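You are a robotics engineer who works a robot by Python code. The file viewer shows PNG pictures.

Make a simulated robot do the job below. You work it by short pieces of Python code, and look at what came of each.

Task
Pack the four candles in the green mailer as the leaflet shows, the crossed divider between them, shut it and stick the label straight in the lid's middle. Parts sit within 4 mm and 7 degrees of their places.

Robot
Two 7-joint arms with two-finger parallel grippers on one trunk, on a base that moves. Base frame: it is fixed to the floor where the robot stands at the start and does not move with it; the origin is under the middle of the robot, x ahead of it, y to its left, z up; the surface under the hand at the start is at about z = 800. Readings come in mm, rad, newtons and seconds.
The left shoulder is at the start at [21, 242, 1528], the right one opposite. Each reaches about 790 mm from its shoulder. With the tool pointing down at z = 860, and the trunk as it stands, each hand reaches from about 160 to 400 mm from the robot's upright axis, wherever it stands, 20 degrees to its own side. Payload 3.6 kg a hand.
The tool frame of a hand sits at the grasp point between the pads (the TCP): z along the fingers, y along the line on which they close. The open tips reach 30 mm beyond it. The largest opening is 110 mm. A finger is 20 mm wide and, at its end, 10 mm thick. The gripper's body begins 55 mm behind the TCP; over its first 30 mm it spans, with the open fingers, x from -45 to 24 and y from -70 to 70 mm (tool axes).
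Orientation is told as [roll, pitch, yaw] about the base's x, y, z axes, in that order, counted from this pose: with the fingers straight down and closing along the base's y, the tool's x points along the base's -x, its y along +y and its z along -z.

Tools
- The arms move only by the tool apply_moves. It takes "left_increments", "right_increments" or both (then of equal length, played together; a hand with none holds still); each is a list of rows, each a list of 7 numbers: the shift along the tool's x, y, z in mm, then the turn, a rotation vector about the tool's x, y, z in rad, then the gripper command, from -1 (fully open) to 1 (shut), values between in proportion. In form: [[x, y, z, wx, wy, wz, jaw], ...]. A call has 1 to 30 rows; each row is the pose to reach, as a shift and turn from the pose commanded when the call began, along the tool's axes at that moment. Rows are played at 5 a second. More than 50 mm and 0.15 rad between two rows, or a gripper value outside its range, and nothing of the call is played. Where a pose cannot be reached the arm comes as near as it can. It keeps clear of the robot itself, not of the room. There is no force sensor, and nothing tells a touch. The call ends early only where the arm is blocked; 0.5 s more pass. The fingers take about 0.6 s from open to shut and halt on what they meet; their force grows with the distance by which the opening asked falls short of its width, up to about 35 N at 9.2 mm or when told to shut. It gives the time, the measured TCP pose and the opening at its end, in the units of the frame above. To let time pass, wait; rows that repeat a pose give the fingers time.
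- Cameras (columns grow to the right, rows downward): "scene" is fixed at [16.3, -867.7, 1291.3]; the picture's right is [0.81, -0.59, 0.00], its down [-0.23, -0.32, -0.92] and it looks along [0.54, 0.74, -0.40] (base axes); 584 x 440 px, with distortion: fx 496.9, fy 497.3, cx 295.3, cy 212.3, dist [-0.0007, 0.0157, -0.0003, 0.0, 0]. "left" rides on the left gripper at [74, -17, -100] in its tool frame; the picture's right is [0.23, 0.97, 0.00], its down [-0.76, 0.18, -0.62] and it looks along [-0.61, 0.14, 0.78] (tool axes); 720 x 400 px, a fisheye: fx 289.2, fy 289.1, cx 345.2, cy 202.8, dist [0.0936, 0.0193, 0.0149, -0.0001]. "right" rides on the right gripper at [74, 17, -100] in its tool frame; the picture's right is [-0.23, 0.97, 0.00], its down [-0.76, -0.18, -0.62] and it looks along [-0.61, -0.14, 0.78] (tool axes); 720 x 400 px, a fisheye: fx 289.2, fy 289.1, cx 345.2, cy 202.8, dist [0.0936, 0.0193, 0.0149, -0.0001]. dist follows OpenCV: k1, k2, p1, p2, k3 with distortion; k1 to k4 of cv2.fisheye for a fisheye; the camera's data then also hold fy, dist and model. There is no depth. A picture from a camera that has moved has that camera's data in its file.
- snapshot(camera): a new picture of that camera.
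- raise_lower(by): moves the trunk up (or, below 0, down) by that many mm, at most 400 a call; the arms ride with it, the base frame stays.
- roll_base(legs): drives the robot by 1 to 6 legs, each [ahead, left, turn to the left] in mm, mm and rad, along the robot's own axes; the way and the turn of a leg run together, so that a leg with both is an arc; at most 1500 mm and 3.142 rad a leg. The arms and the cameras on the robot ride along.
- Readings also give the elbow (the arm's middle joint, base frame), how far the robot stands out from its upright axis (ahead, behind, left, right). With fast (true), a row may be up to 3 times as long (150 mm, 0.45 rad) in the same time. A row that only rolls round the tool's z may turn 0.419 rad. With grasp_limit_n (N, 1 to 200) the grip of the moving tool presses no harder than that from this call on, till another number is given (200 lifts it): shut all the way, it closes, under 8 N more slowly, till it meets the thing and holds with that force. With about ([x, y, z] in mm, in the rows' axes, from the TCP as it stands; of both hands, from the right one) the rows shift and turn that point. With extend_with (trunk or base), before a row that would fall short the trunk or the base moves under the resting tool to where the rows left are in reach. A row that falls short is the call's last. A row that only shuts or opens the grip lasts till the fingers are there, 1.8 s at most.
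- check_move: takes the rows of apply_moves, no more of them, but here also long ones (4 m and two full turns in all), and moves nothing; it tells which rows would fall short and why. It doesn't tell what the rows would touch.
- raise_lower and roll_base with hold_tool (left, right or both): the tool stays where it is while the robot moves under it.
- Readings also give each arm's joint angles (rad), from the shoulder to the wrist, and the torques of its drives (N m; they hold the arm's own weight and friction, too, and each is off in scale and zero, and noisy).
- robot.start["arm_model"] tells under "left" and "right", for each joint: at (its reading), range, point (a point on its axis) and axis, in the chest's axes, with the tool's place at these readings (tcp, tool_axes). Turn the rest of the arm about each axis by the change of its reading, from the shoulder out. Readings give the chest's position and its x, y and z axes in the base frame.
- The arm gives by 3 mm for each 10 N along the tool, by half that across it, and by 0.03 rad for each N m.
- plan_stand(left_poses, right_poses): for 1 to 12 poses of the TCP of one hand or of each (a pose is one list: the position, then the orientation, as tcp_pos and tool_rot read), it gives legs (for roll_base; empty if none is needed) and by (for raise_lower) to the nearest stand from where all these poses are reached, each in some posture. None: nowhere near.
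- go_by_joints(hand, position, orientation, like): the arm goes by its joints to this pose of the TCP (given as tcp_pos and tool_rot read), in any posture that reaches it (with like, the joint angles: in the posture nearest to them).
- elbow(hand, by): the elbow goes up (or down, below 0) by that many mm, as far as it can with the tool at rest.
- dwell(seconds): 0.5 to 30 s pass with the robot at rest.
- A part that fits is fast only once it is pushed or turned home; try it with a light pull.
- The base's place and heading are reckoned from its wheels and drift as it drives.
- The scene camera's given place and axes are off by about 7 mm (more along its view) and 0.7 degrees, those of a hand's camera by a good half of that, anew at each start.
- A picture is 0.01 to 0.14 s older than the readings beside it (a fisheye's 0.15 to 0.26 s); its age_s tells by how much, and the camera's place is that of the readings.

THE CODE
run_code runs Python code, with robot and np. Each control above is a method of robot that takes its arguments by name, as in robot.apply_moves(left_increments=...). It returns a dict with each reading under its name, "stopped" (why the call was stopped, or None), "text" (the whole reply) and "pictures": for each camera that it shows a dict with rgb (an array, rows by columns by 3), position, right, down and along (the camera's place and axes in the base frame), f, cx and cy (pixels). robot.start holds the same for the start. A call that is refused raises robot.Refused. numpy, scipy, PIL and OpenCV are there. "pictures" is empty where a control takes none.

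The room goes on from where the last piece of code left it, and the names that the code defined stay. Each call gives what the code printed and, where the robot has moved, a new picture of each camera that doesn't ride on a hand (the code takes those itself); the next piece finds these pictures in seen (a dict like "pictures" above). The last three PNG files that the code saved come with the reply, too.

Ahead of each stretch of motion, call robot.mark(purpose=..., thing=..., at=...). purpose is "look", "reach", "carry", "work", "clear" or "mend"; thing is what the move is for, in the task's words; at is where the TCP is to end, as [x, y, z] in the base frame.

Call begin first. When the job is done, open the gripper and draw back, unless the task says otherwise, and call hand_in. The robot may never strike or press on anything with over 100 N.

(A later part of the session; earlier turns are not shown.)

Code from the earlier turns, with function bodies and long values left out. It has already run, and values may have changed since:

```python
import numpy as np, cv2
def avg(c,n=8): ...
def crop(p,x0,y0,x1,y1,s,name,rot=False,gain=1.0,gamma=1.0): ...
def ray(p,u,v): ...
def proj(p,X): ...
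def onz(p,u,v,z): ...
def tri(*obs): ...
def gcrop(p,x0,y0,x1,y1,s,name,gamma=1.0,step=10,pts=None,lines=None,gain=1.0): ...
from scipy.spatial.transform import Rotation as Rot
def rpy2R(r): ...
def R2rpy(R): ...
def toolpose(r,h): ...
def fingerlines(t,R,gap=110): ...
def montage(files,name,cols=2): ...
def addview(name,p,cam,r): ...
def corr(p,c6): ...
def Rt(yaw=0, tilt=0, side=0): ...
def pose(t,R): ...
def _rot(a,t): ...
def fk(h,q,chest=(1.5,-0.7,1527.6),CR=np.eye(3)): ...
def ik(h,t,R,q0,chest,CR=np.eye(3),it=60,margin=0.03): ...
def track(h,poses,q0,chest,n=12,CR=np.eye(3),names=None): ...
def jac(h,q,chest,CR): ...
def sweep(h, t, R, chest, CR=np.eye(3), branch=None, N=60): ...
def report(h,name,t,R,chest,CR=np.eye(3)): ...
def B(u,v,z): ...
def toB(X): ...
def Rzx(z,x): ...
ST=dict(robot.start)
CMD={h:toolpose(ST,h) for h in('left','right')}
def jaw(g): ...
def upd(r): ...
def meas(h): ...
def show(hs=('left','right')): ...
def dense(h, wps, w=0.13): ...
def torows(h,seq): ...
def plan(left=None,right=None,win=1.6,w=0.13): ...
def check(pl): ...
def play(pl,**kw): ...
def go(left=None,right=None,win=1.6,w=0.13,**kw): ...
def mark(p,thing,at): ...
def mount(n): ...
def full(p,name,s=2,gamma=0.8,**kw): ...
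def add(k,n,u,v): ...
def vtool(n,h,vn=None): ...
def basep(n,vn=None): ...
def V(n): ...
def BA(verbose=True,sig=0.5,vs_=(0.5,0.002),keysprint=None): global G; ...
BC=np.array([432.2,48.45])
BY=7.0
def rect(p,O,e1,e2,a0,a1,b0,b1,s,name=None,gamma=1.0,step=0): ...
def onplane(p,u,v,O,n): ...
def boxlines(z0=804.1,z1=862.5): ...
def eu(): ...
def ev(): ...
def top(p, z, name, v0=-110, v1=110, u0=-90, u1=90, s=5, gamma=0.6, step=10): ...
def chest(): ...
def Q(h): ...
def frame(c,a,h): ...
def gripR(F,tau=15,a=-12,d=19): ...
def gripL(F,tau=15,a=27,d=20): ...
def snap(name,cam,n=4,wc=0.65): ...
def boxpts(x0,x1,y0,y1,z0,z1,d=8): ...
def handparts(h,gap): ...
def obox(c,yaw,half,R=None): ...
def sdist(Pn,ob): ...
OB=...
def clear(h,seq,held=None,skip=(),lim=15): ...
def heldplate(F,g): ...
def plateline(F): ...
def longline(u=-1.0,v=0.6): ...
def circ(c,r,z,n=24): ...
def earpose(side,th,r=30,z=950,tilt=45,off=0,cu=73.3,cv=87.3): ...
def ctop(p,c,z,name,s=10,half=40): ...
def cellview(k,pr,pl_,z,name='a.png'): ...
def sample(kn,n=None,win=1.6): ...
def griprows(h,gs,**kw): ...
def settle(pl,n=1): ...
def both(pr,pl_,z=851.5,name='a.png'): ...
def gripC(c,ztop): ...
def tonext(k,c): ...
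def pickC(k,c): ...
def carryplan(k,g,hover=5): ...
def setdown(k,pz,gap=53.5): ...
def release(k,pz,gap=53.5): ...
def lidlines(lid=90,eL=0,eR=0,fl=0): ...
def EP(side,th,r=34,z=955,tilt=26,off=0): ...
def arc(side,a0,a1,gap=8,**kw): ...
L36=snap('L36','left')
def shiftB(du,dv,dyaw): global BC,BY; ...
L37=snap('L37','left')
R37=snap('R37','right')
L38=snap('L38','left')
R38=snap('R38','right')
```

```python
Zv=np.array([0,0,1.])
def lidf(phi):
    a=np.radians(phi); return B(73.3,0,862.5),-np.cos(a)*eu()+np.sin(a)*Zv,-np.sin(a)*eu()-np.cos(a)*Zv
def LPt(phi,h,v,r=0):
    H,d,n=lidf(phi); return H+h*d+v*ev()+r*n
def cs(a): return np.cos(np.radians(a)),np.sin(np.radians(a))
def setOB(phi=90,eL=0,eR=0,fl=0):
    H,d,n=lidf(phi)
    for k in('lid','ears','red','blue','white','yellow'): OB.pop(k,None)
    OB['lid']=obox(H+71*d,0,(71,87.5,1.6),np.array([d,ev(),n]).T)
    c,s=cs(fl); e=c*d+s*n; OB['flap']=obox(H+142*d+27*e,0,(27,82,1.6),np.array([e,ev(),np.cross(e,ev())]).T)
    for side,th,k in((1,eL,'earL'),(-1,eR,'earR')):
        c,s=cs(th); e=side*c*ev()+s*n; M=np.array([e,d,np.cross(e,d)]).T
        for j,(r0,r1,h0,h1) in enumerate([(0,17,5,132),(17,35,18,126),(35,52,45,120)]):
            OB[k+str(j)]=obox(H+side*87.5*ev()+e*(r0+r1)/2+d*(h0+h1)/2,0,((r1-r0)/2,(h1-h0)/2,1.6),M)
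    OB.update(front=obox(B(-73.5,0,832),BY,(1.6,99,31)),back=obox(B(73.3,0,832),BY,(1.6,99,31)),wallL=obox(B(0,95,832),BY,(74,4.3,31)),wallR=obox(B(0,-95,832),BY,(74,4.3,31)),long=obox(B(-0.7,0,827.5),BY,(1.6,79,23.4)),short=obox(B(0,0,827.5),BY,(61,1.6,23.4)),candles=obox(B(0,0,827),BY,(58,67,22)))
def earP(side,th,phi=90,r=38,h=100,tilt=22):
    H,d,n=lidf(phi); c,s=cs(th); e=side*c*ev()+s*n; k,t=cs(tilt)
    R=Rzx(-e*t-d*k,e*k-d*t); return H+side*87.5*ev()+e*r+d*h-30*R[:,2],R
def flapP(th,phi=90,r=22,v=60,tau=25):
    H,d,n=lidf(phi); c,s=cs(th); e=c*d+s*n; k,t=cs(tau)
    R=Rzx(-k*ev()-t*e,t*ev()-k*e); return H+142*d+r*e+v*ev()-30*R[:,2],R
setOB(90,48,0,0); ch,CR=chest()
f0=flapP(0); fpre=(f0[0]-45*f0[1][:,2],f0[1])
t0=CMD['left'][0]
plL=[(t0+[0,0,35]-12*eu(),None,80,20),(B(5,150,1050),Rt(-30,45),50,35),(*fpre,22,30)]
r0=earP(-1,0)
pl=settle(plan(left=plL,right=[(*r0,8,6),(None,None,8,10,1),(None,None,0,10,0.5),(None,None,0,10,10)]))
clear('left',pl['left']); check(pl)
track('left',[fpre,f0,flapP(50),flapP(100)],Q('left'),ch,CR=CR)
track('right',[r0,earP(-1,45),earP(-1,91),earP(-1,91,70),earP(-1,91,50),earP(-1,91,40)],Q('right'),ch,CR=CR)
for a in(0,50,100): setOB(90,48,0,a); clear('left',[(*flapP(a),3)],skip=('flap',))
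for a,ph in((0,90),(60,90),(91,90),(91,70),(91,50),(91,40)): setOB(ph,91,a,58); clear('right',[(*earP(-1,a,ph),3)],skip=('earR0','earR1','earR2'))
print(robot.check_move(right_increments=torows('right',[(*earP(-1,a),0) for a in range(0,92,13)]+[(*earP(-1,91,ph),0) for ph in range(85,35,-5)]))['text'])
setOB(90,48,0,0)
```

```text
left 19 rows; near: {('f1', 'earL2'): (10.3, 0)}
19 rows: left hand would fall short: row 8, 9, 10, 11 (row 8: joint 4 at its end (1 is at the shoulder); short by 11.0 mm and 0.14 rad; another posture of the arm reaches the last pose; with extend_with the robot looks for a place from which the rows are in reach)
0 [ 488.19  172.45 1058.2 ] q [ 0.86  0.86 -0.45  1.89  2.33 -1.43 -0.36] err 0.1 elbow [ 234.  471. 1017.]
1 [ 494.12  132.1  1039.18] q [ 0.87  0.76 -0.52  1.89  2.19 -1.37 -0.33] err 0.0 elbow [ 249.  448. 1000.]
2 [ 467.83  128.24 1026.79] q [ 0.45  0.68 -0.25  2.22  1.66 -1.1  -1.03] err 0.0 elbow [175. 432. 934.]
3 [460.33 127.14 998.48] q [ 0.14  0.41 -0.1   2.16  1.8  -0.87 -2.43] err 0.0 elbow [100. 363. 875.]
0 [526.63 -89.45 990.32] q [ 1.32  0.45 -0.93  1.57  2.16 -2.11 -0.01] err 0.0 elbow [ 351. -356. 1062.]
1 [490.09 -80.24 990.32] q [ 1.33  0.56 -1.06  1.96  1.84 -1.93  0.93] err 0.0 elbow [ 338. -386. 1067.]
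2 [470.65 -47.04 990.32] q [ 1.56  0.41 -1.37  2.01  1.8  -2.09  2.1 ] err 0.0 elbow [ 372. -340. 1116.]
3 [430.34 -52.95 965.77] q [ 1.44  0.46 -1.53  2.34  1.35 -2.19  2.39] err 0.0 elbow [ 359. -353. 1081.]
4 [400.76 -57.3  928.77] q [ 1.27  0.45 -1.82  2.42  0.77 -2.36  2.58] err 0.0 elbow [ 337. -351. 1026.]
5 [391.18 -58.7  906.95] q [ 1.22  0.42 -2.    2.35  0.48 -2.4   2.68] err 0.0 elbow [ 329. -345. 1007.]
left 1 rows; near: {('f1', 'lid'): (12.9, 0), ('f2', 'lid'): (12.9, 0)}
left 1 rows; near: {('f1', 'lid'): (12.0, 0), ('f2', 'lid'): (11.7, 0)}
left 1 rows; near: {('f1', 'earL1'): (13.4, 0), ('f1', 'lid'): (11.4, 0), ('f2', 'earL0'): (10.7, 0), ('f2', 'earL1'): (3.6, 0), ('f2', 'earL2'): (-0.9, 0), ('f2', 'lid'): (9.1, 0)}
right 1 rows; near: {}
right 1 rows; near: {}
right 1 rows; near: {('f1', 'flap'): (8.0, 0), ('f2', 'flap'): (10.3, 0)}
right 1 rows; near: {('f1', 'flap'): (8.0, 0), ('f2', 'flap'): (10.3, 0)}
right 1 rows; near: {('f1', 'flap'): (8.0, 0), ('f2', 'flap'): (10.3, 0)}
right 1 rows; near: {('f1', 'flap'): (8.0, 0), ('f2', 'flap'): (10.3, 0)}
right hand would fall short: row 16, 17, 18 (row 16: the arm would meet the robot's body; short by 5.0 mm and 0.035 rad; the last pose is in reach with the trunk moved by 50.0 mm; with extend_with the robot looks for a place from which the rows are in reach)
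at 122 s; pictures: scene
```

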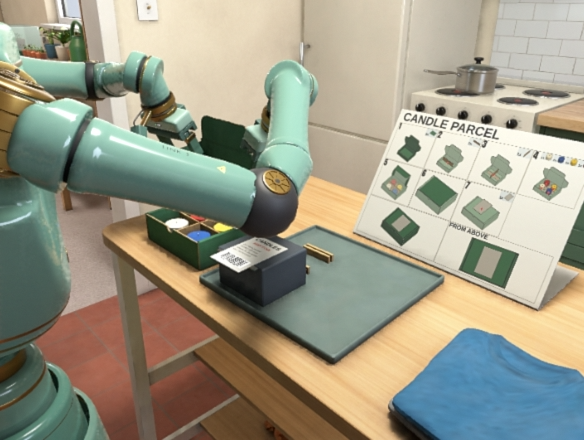

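```python
mark('reach',"lid's flaps (stand for the lid work)",CMD['right'][0])
r=robot.raise_lower(by=160,hold_tool='both'); upd(r); show(); print(ST['chest axes'],ST['robot x, y, heading'])
R39=snap('R39','right'); L39=snap('L39','left')
gcrop(L39,80,0,440,260,4,'a.png',gamma=0.5,lines=lidlines(eL=48)+boxlines()[:1])
gcrop(R39,300,0,560,300,4,'b.png',gamma=0.6,lines=lidlines(eL=48)+boxlines()[:1])
```

```text
left tcp [449.6 130.6 980.9] B [ 29.04  92.17 980.9 ] rpy [  0.11 -25.67  16.73] gap 80.0 | err [ 0.4   0.15 -1.06] [ 0.    0.35 -0.22]
   q [ 1.01  0.54 -1.41  1.9   1.21 -1.94  2.23] elbow [272.1, 378.1, 1168.8] tq [11.83  0.86  7.    3.46 -0.37 -0.23  0.03]
right tcp [521.3 -75.6 978.9] B [  70.03 -122.26  978.9 ] rpy [  0.06 -25.95  97.  ] gap 8.4 | err [-0.06  0.66 -3.06] [-0.05  0.05  0.03]
   q [ 0.91  0.28 -0.84  1.2   1.71 -1.77 -0.53] elbow [283.9, -309.9, 1140.0] tq [16.24 -0.6   4.76  5.44  0.32  0.03 -0.06]
t 124.8 chest [18.0, -0.1, 1326.6] stopped None
[[0.9986, 0.0, -0.0521], [0.0, 1.0, 0.0], [0.0521, 0.0, 0.9986]] [-2.7, 0.3, 0.002]
at 125 s; pictures: scene, a.png, b.png
```

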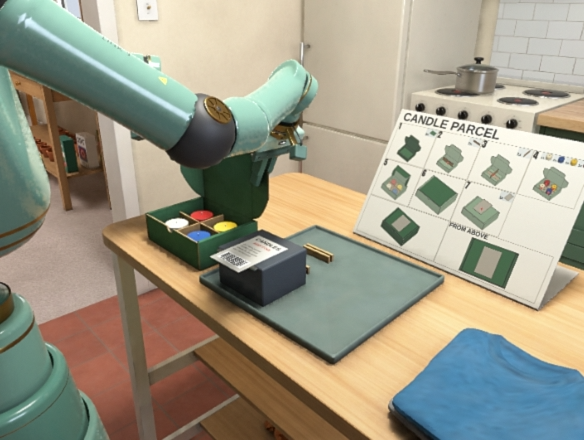

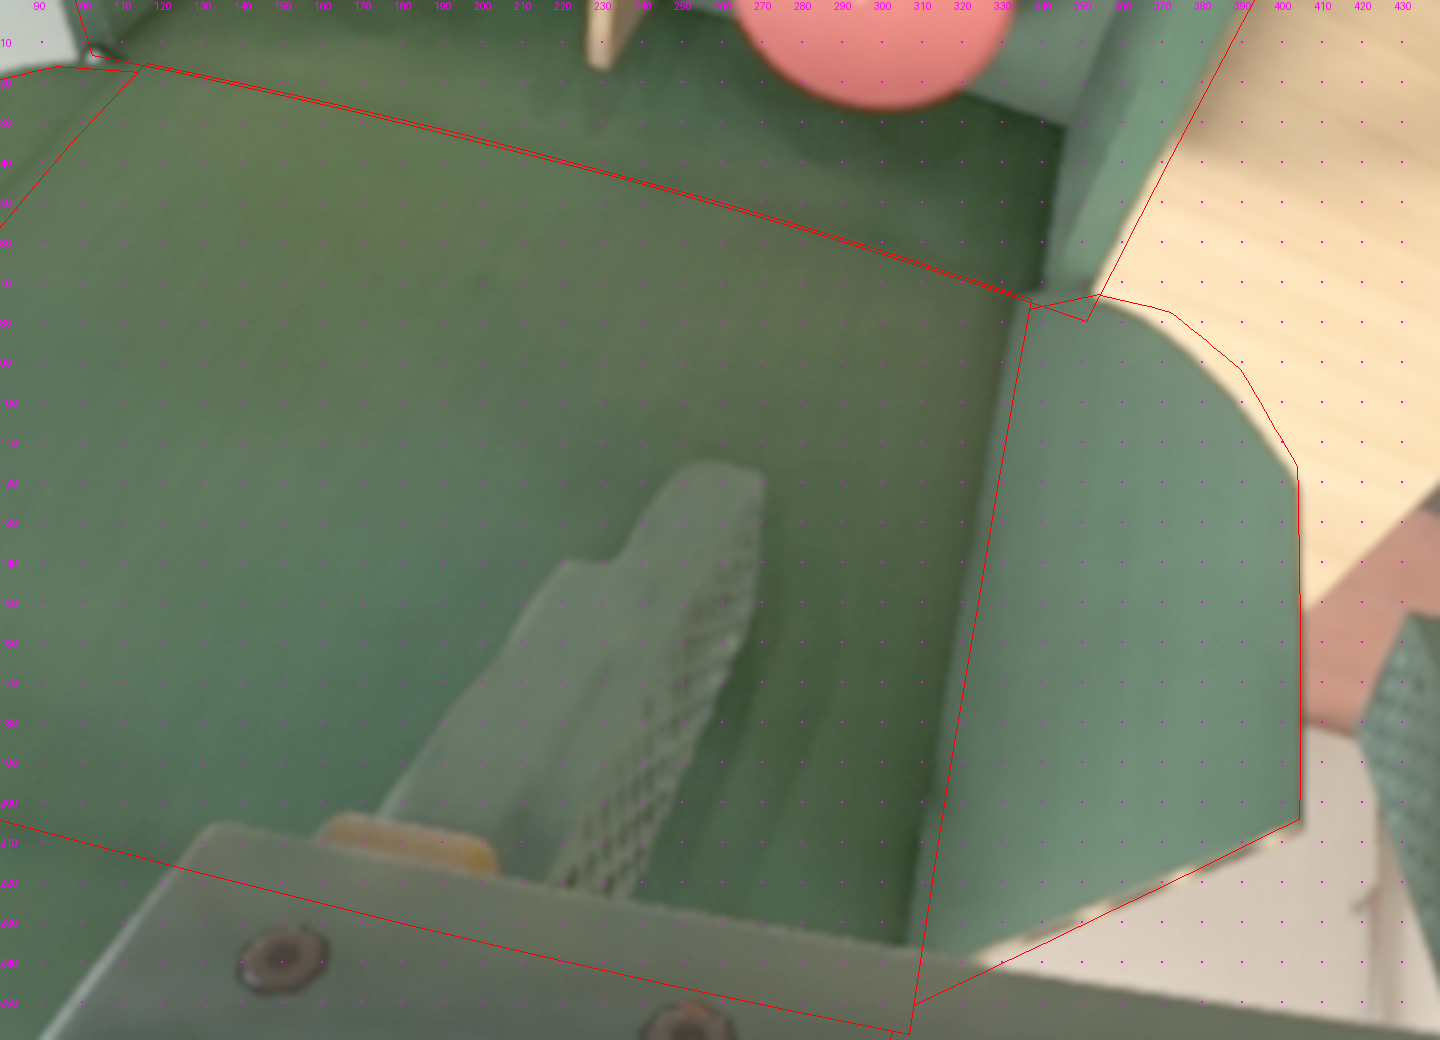

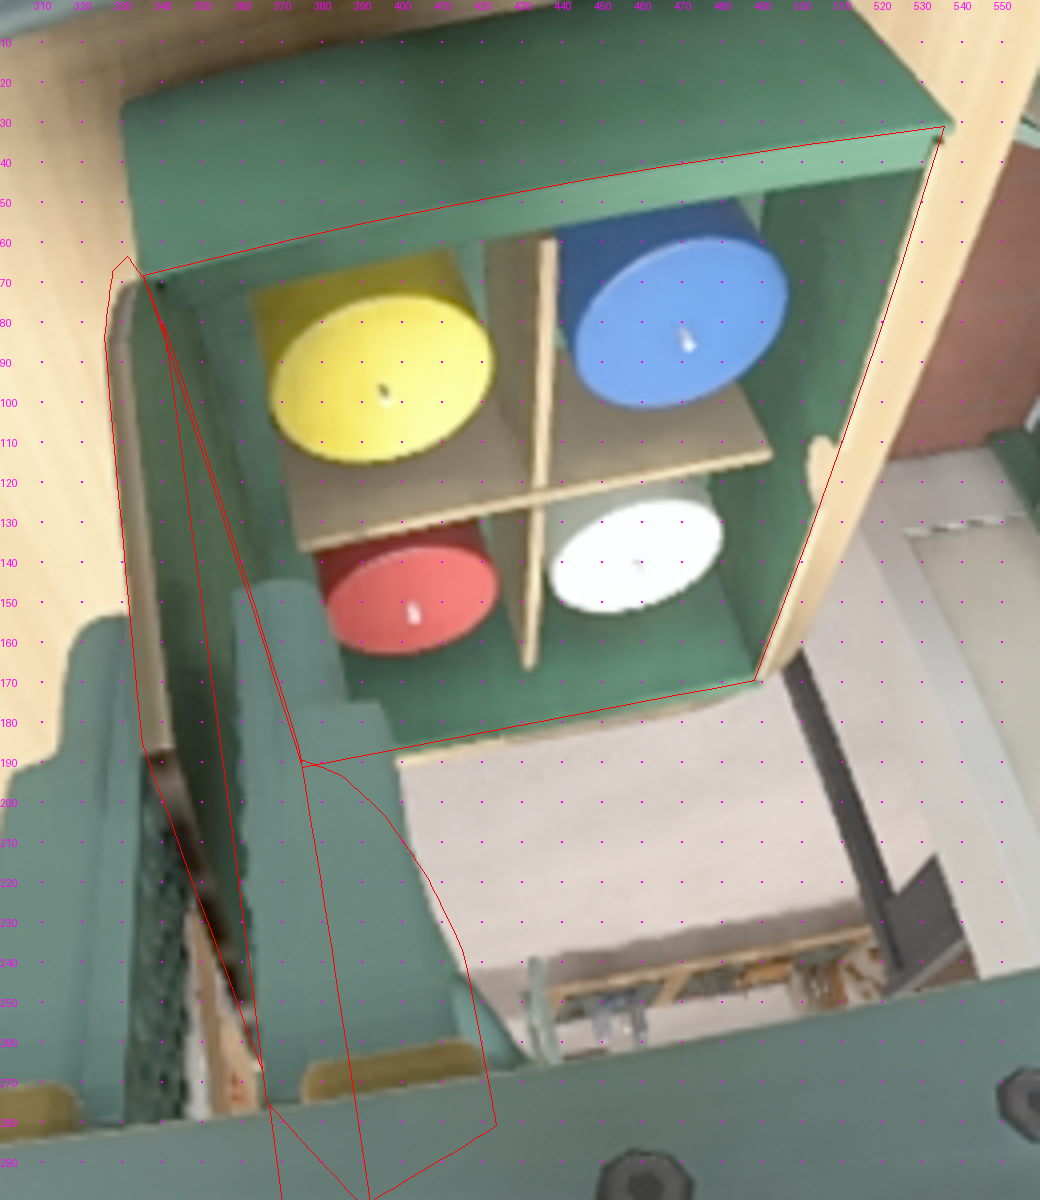

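```python
CMD['right']=(CMD['right'][0]+[0,0,-1.3],CMD['right'][1]); CMD['left']=(CMD['left'][0]+[0,0,-0.5],CMD['left'][1])
ch,CR=chest()
FP=lambda th,**k: flapP(th,**{**dict(r=24,v=60,tau=35),**k})
f0=FP(0); fpre=(f0[0]-48*f0[1][:,2],f0[1])
t0=CMD['left'][0]
plL=[(t0+[0,0,35]-12*eu(),None,80,20),(B(15,150,1055),Rt(-35,42),50,35),(*fpre,22,30)]
r0=earP(-1,0)
pl=settle(plan(left=plL,right=[(*r0,8,6),(None,None,8,10,1),(None,None,0,10,0.5),(None,None,0,10,10)]))
setOB(90,48,0,0); clear('left',pl['left']); check(pl)
track('left',[fpre,f0,FP(50),FP(100)],Q('left'),ch,CR=CR)
track('right',[r0,earP(-1,45),earP(-1,91),earP(-1,91,70),earP(-1,91,50),earP(-1,91,40)],Q('right'),ch,CR=CR)
for a in(0,50,85,100): setOB(90,48,0,a); clear('left',[(*FP(a),3)],skip=('flap',))
print(robot.check_move(right_increments=torows('right',[(*earP(-1,a),0) for a in range(0,92,13)]+[(*earP(-1,91,ph),0) for ph in range(85,25,-5)]))['text'])
print(robot.check_move(left_increments=torows('left',[(w[0],w[1] if w[1] is not None else CMD['left'][1],20) for w in plL]+[(*FP(a),0) for a in range(0,101,10)]))['text'])
setOB(90,48,0,0)
```

```text
left 19 rows; near: {('f1', 'earL2'): (10.3, 0)}
19 rows: every row is in reach
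0 [ 488.79  168.41 1073.24] q [ 1.11  0.93 -1.3   1.6   2.39 -0.99 -0.9 ] err 0.1 elbow [ 224.  474. 1230.]
1 [ 494.5   129.51 1045.71] q [ 1.09  0.82 -1.33  1.55  2.3  -0.91 -0.9 ] err 0.0 elbow [ 242.  450. 1212.]
2 [ 463.26  124.93 1030.99] q [ 0.71  0.94 -1.18  1.92  1.02 -0.23 -0.91] err 0.1 elbow [ 172.  478. 1169.]
3 [454.34 123.62 997.34] q [ 0.26  0.69 -0.86  1.64  0.22  0.46 -1.55] err 0.0 elbow [ 109.  424. 1082.]
0 [526.63 -89.45 990.32] q [ 0.95  0.29 -0.87  1.18  1.72 -1.84 -0.51] err 0.0 elbow [ 289. -308. 1151.]
1 [490.09 -80.24 990.32] q [ 0.79  0.41 -0.91  1.64  1.36 -1.7   0.47] err 0.0 elbow [ 250. -344. 1120.]
2 [470.65 -47.04 990.32] q [ 0.73  0.23 -0.95  1.71  1.08 -2.03  1.53] err 0.0 elbow [ 244. -289. 1095.]
3 [430.34 -52.95 965.77] q [ 0.56  0.39 -1.14  1.95  0.51 -1.71  1.6 ] err 0.0 elbow [ 192. -334. 1070.]
4 [400.76 -57.3  928.77] q [ 0.43  0.46 -1.35  1.89 -0.18 -1.44  1.85] err 0.0 elbow [ 152. -355. 1057.]
5 [391.18 -58.7  906.95] q [ 0.39  0.45 -1.43  1.75 -0.52 -1.38  2.07] err 0.0 elbow [ 139. -351. 1050.]
left 1 rows; near: {}
left 1 rows; near: {('f1', 'lid'): (14.8, 0), ('f2', 'lid'): (14.6, 0)}
left 1 rows; near: {('f1', 'lid'): (14.3, 0), ('f2', 'lid'): (14.3, 0)}
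left 1 rows; near: {('f1', 'lid'): (14.2, 0), ('f2', 'earL1'): (13.1, 0), ('f2', 'earL2'): (9.3, 0), ('f2', 'lid'): (12.0, 0)}
every row is in reach
every row is in reach
at 125 s; pictures: scene
```

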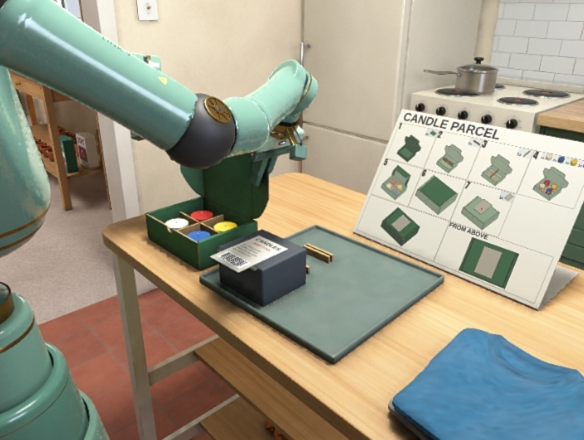

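```python
mark('reach',"lid's front flap",fpre[0])
play(pl); show()
R40=snap('R40','right'); L40=snap('L40','left'); S40=snap('S40','scene')
full(L40,'a.png',gamma=0.6,lines=lidlines(eL=48)+boxlines()[:1])
gcrop(R40,300,0,560,300,4,'b.png',gamma=0.6,lines=lidlines(eL=48)+boxlines()[:1])
```

```text
left tcp [ 488.2  169.6 1074.9] B [  72.89  125.15 1074.9 ] rpy [ -0.34 -55.18 -81.7 ] gap 21.5 | err [-0.59  1.19  1.66] [-0.2   0.17 -0.34]
   q [ 1.09  0.93 -1.27  1.61  2.38 -1.01 -0.88] elbow [222.9, 476.7, 1226.0] tq [12.38  3.14  7.69  2.03  0.44  0.51  0.03]
right tcp [526.3 -91.3 988.8] B [  72.7  -138.52  988.8 ] rpy [  0.   -21.94  98.2 ] gap 1.7 | err [-0.33 -1.85 -1.52] [-0.06 -0.01 -0.15]
   q [ 0.95  0.29 -0.87  1.2   1.72 -1.84 -0.5 ] elbow [289.4, -310.6, 1152.5] tq [15.59 -0.6   4.66  5.21  0.22  0.05  0.  ]
t 128.9 chest [18.0, -0.1, 1326.5] stopped None
at 129 s; pictures: scene, a.png, b.png
```

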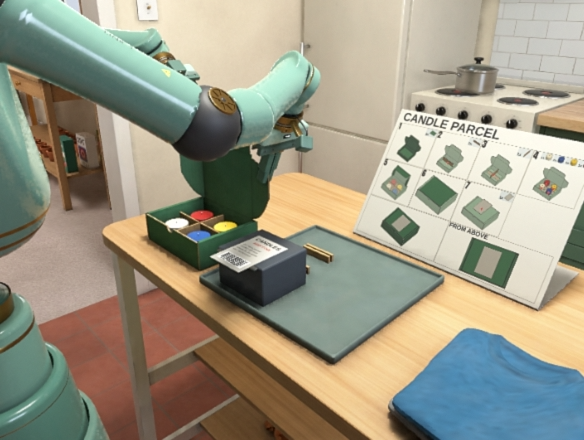

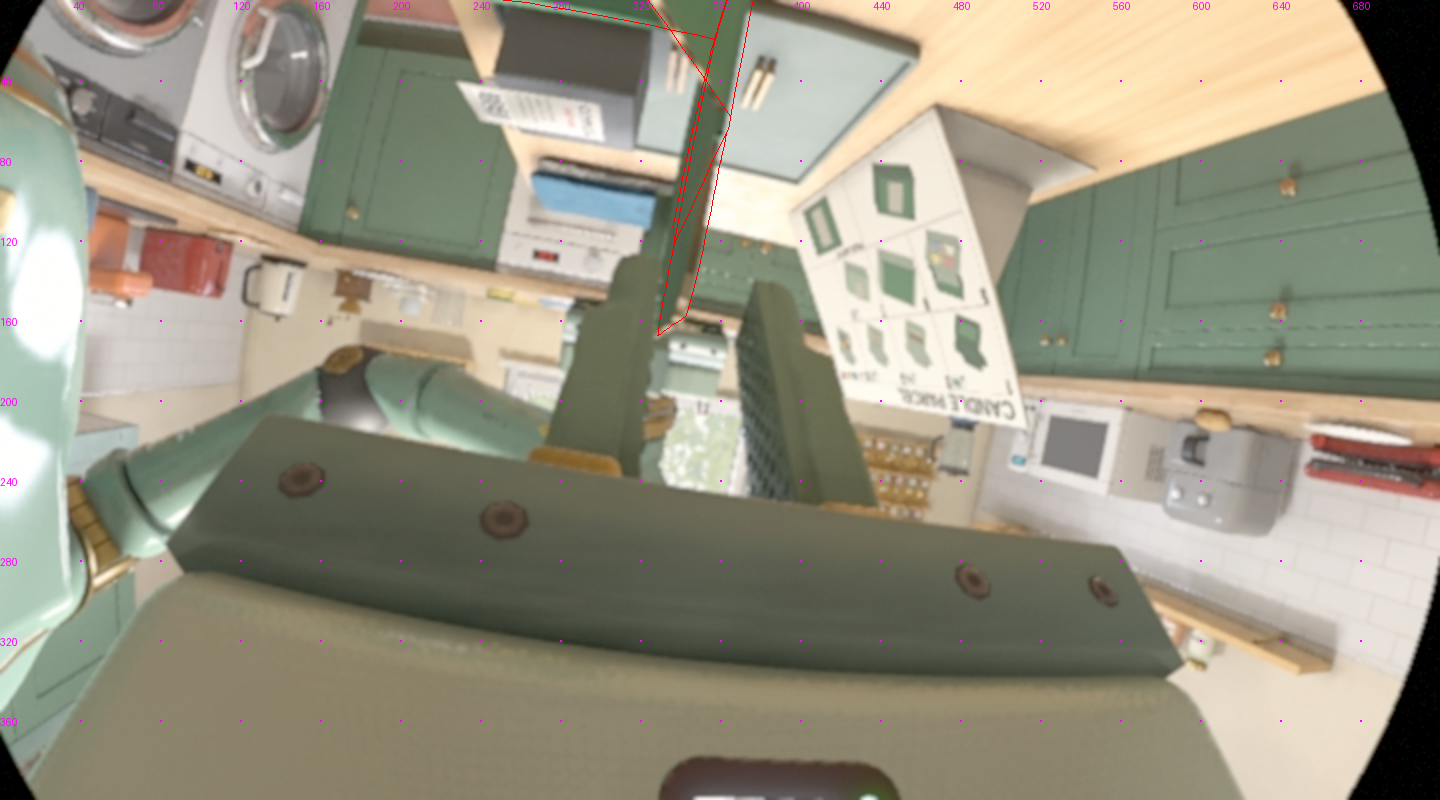

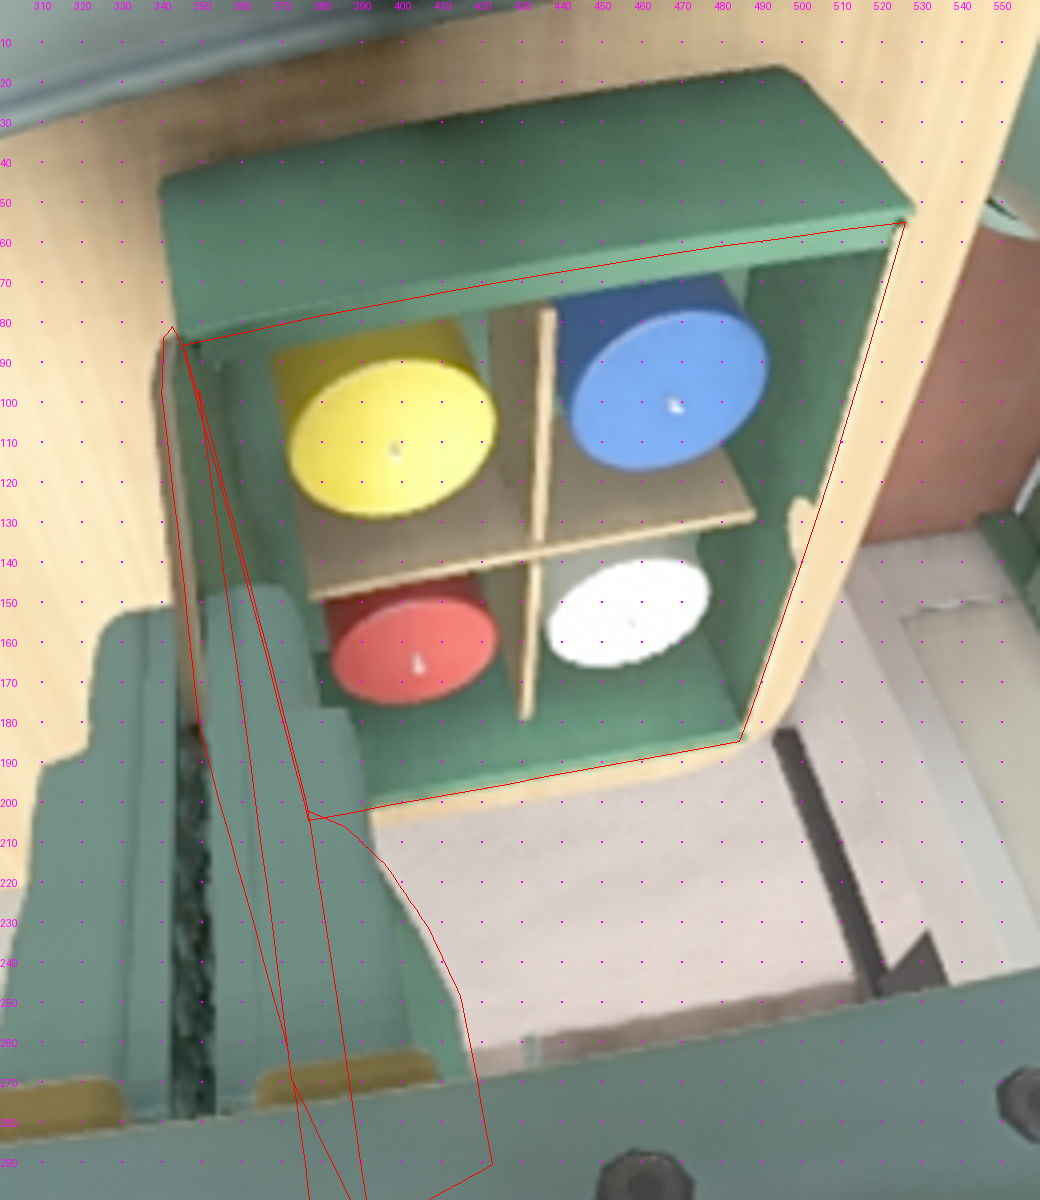

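```python
S40=snap('S40','scene',10)
def boxl(): return boxlines()[:1]+[[B(-74,99,862.5),B(-74,99,801.3),B(-74,-99,801.3),B(-74,-99,862.5)],[B(74,-99,862.5),B(74,-99,801.3),B(-74,-99,801.3)]]
gcrop(S40,135,190,275,275,10,'t/1.bmp',gamma=0.7,lines=boxl())
sv=(BC.copy(),BY); BC=np.array([432.2,48.45]); BY=7.0
gcrop(V('S0'),135,190,275,275,10,'t/2.bmp',gamma=0.7,lines=boxl()); BC,BY=sv
montage(['t/1.bmp','t/2.bmp'],'a.png',1)
top(R40,862.5,'b.png',u0=-95,u1=95,v0=-120,v1=120)
```

```text
at 129 s; pictures: a.png, b.png
```

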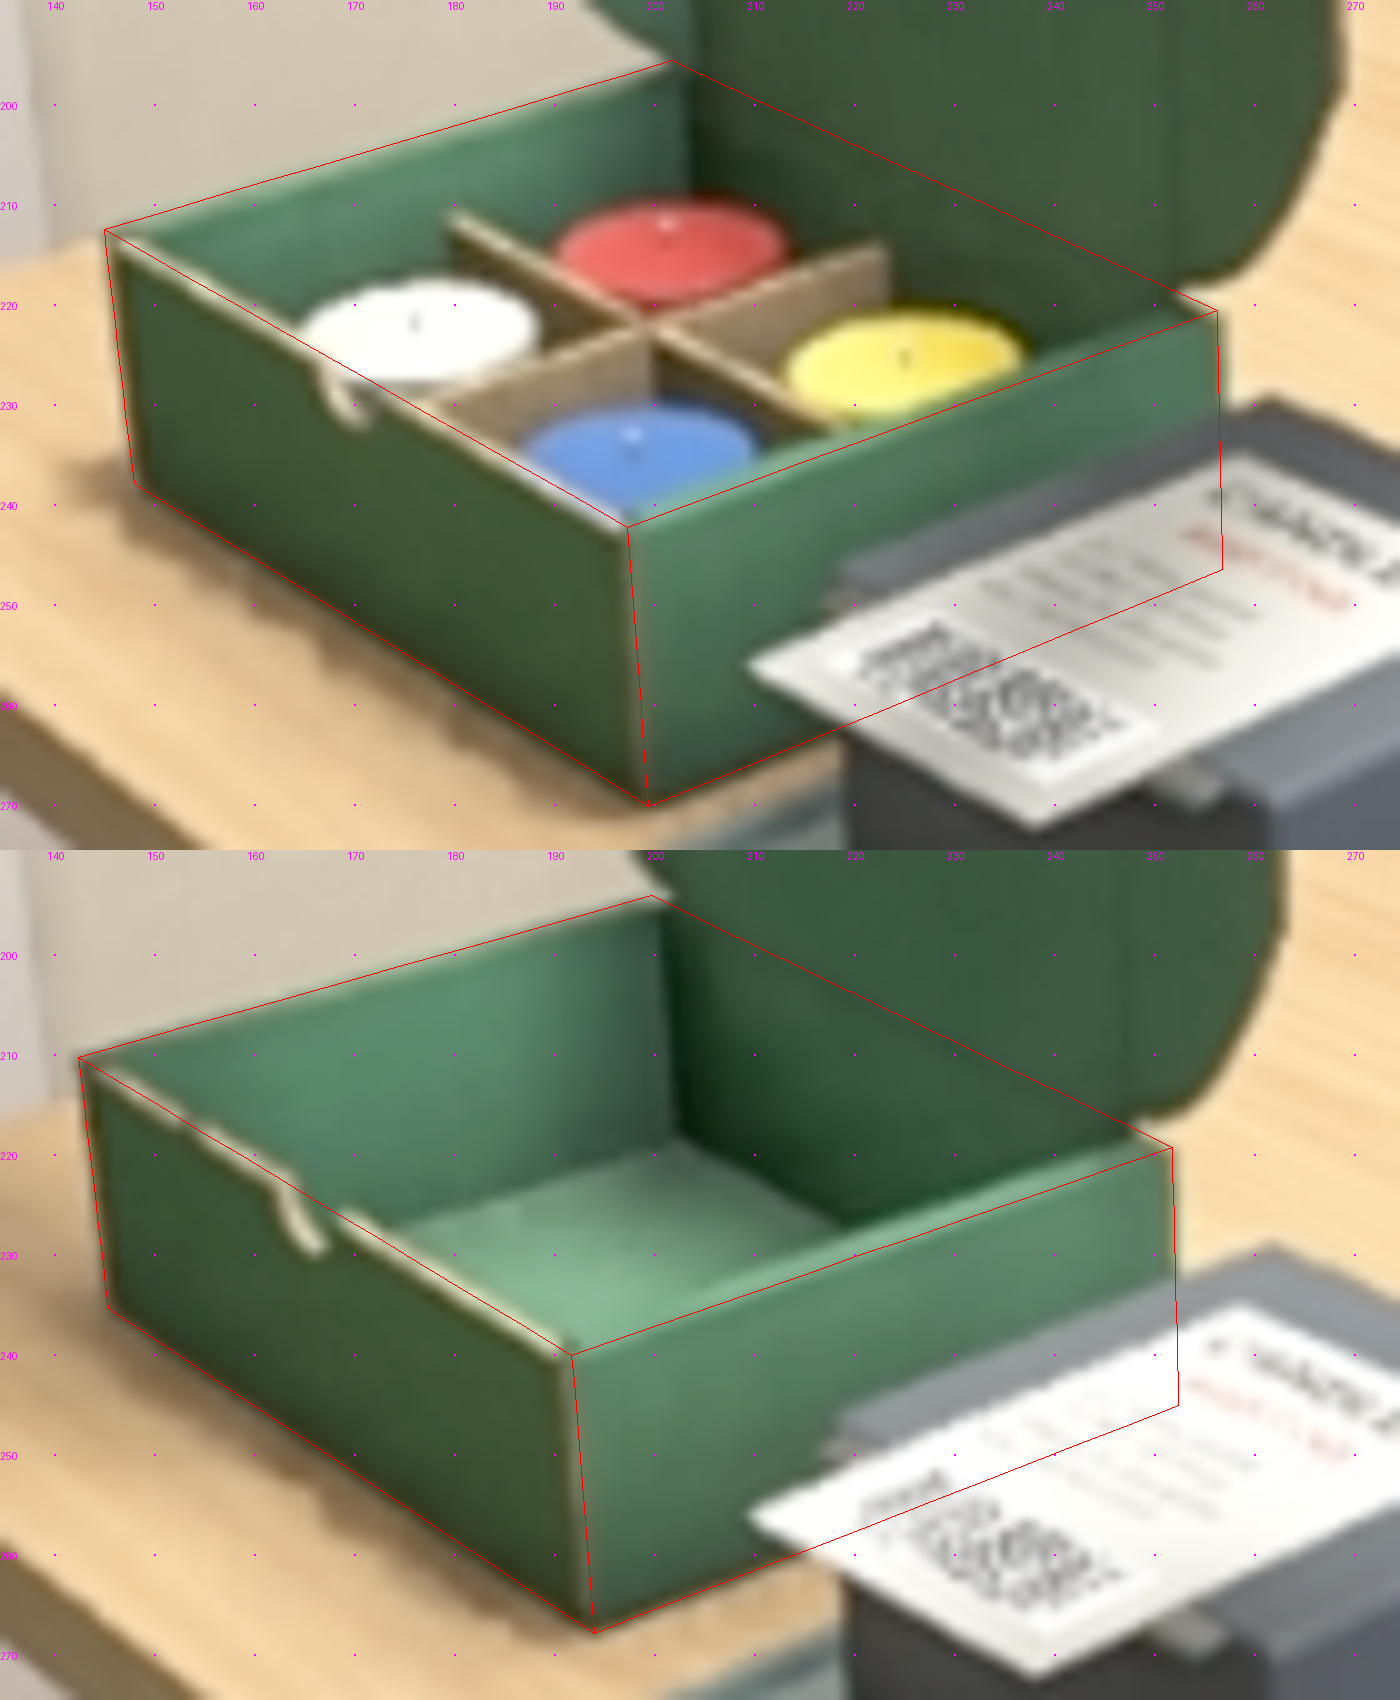

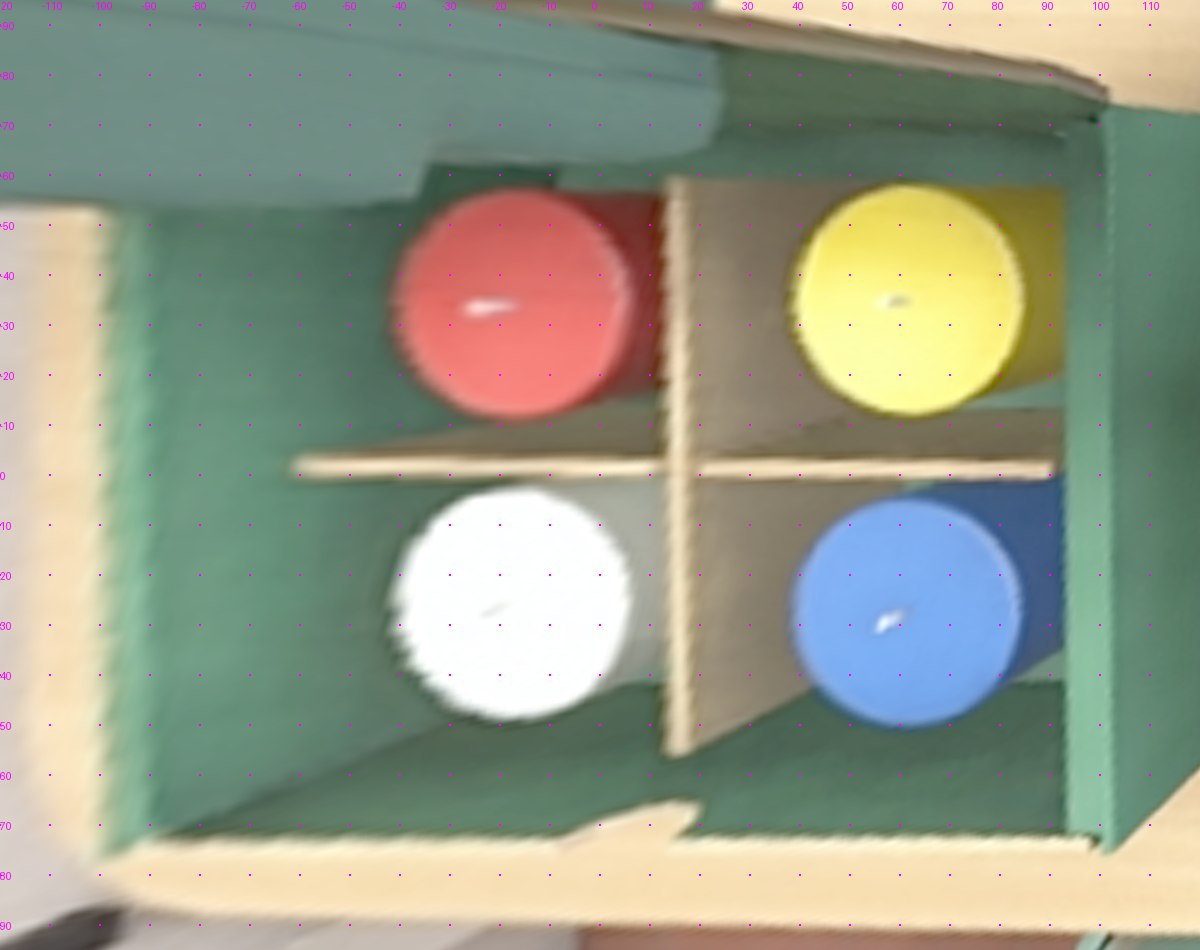

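```python
shiftB(0.2,-1.3,0)
def about(pose,pt,ax,deg):
    Rm=Rot.from_rotvec(np.array(ax)/np.linalg.norm(ax)*np.radians(deg)).as_matrix(); return pt+Rm@(pose[0]-pt),Rm@pose[1]
f0=FP(0,phi=89.6)
mark('reach',"lid's front flap",f0[0])
pl=plan(left=[(*f0,22,14)],win=1.2); pl['left']+=[(*f0,12),(*f0,0),(*f0,0)]
play(pl); show(['left'])
assert 0.5<ST['left_finger_gap']<4
pl=settle(plan(left=[(*FP(a,phi=89.6),0,40) for a in np.linspace(0,100,21)[1:]],w=0.11)); check(pl)
mark('work',"lid's front flap (fold)",pl['left'][-1][0])
play(pl); show()
L41=snap('L41','left'); S41=snap('S41','scene'); R41=snap('R41','right')
full(L41,'a.png',gamma=0.6,lines=lidlines(eL=48,fl=100)+boxlines()[:1]); gcrop(S41,135,100,300,275,6,'b.png',gamma=0.7,lines=lidlines(eL=48,fl=100)+boxl())
```

```text
box [434.64  33.93] 8.350000000000001
left tcp [ 494.7  129.3 1045.6] B [  73.27   85.63 1045.6 ] rpy [  0.69 -55.06 -82.56] gap 2.4 | err [ 1.08  1.23 -0.1 ] [-0.06 -0.   -0.35]
   q [ 1.07  0.82 -1.32  1.57  2.29 -0.91 -0.89] elbow [241.4, 447.8, 1208.3] tq [11.6   2.39  7.12  2.73  0.38  0.47 -0.05]
t 131.4 chest [19.4, -0.1, 1326.2] stopped None
19 rows: every row is in reach
left tcp [453.8 122.2 998.4] B [ 31.77  84.55 998.4 ] rpy [  96.03    8.42 -136.31] gap 2.4 | err [-0.   -0.03  1.34] [-0.07  0.05 -0.11]
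   q [ 0.25  0.69 -0.83  1.65  0.18  0.46 -1.52] elbow [108.0, 426.8, 1079.1] tq [ 6.33  3.59  3.73  5.41 -0.09  0.61 -0.01]
right tcp [526.6 -91.4 988.8] B [  72.78 -137.36  988.8 ] rpy [ -0.4  -21.94  98.2 ] gap 1.7 | err [-0.03 -1.95 -1.52] [-0.   -0.38 -0.3 ]
   q [ 0.94  0.3  -0.87  1.21  1.71 -1.83 -0.51] elbow [289.4, -310.6, 1152.5] tq [16.45 -0.31  5.74  4.83  0.5   0.52  0.01]
t 135.3 chest [19.5, -0.1, 1326.2] stopped None
at 135 s; pictures: scene, a.png, b.png
```

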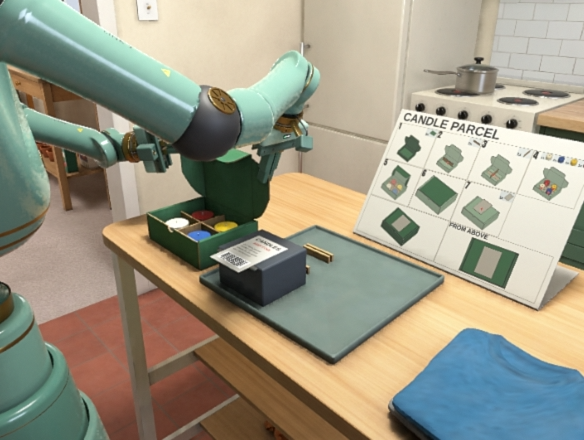

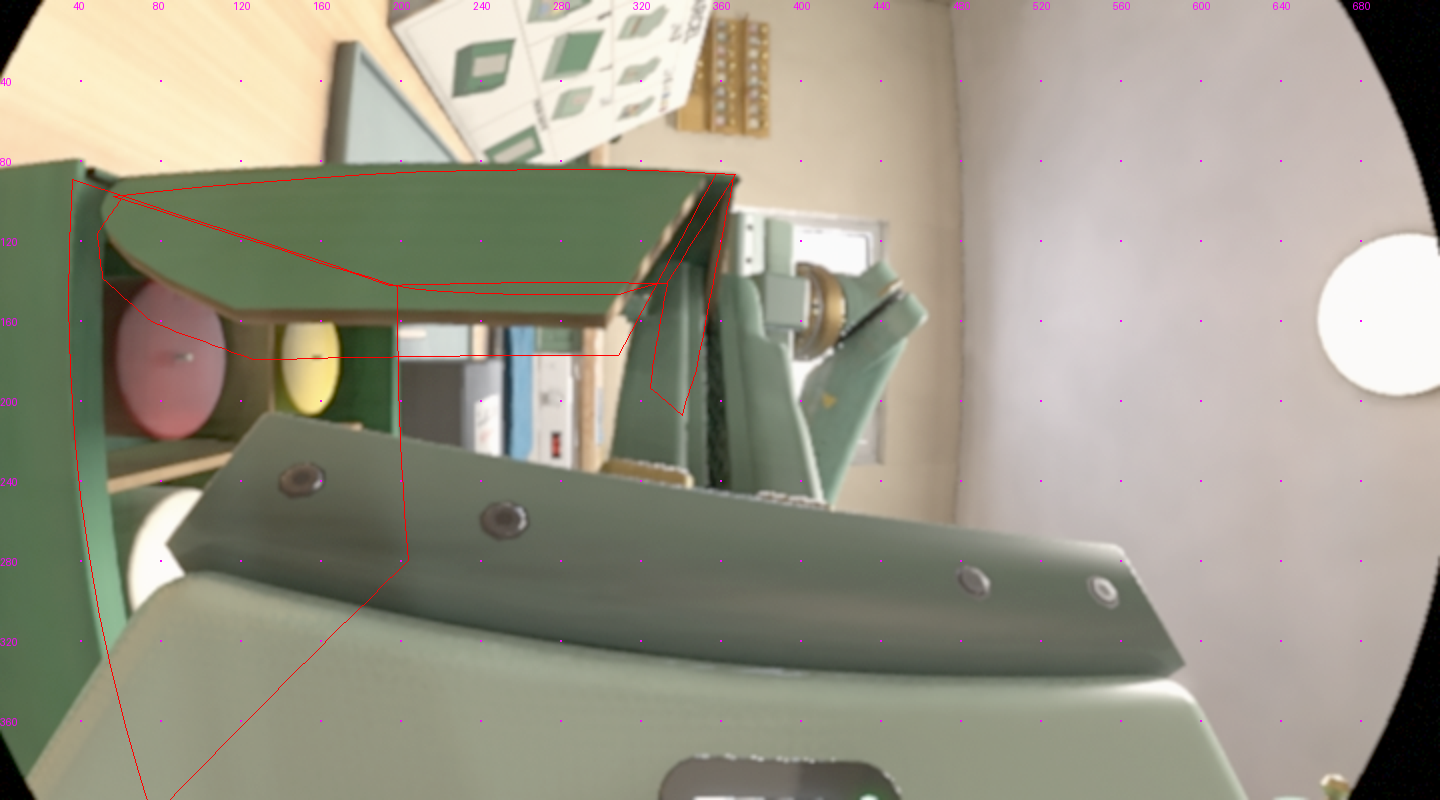

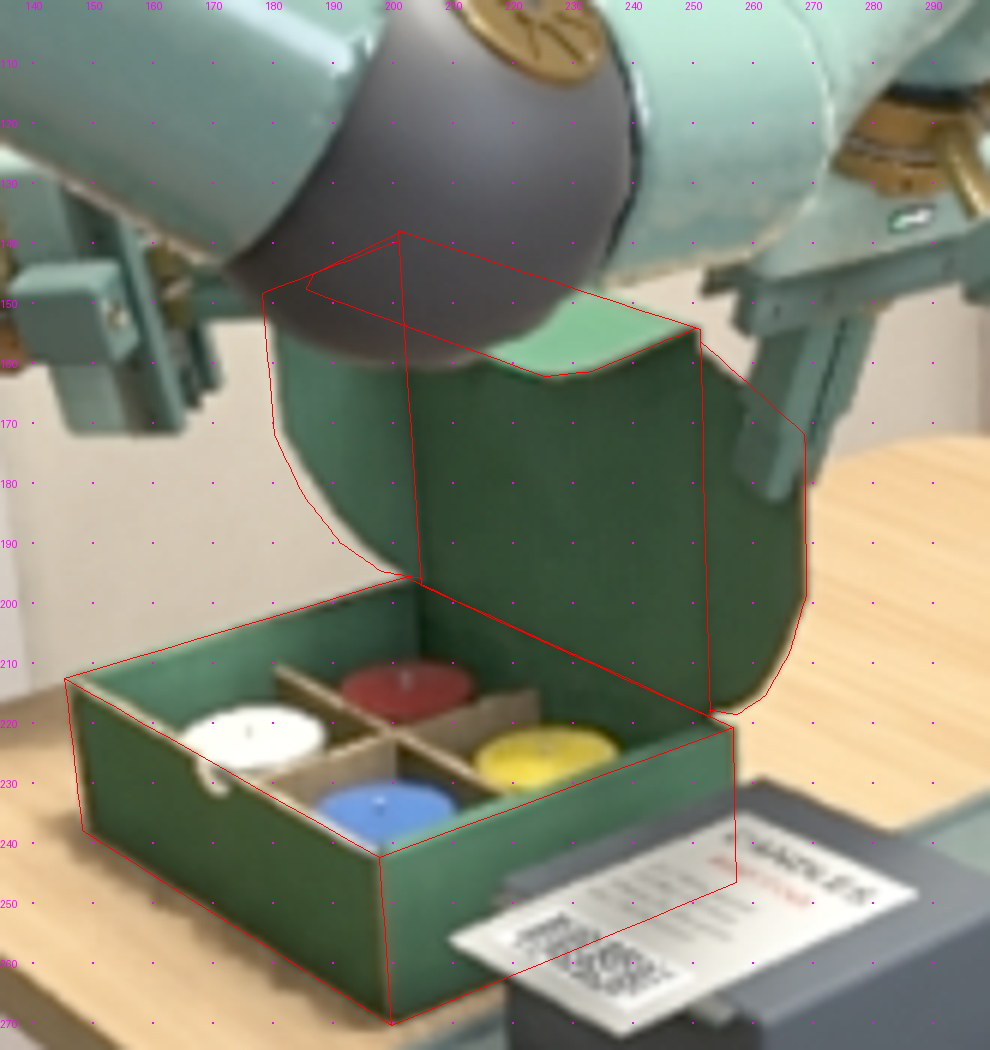

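```python
for uv,z in(((302,163),980.5),((113,160),925)):
    q=toB(onz(L41,*uv,z)) if z<950 else None
    if q is not None: print(q,np.degrees(np.arctan2(73.3-q[0],q[1]-87.5)))
for e in(35,40,45): print(e,proj(L41,lidlines(eL=e)[1][5]),proj(L41,lidlines(eL=e)[1][4]),proj(S41,lidlines(eL=e)[1][4]))
Rpeg=earP(1,15,tilt=50)[1]
tipc=np.array([[x,y,30] for x in(-9.7,9.7) for y in(-9.3,9.3)]); cpeg=tipc[np.argmin((tipc@Rpeg.T)@ev())]; print(cpeg)
def pegP(th,phi=90,r=38,h=95,off=0):
    H,d,n=lidf(phi); c,s=cs(th); e=c*ev()+s*n; out=s*ev()-c*n
    return H+87.5*ev()+e*r+d*h+out*(1.6+off)-Rpeg@cpeg,Rpeg
fb=FP(60,phi=89.6); fo=(fb[0]-48*fb[1][:,2],fb[1])
pl1=plan(left=[(*FP(a,phi=89.6),0,40) for a in np.linspace(100,60,9)[1:]],w=0.12); pl1['left']+=[(*fb,24),(*fb,24)]
mark('clear',"lid's front flap",fo[0])
play(pl1); show(['left'])
L42=snap('L42','left'); S42=snap('S42','scene'); gcrop(S42,135,100,300,275,6,'b.png',gamma=0.7,lines=lidlines(eL=42,fl=58)+boxl())
full(L42,'a.png',gamma=0.6,lines=lidlines(eL=42,fl=58)+boxlines()[:1])
```

```text
[ 40.05 129.04 925.  ] 38.67221233605581
35 [[309.04 142.82]] [[109.58 147.51]] [[181.66 170.47]]
40 [[308.97 157.47]] [[115.62 161.07]] [[180.98 171.08]]
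45 [[308.94 170.28]] [[122.06 173.  ]] [[180.47 171.71]]
[-9.7 -9.3 30. ]
left tcp [ 457.8  123.  1025.5] B [  35.85   84.76 1025.5 ] rpy [  71.73  -23.84 -132.64] gap 24.2 | err [-0.65  0.09  0.65] [0.16 0.12 0.08]
   q [ 0.52  0.9  -1.03  1.93  0.72 -0.17 -0.92] elbow [147.6, 469.0, 1143.4] tq [ 8.65  4.89  6.17  4.25 -0.08  0.97 -0.08]
t 137.6 chest [19.6, -0.3, 1326.2] stopped None
at 138 s; pictures: scene, b.png, a.png
```

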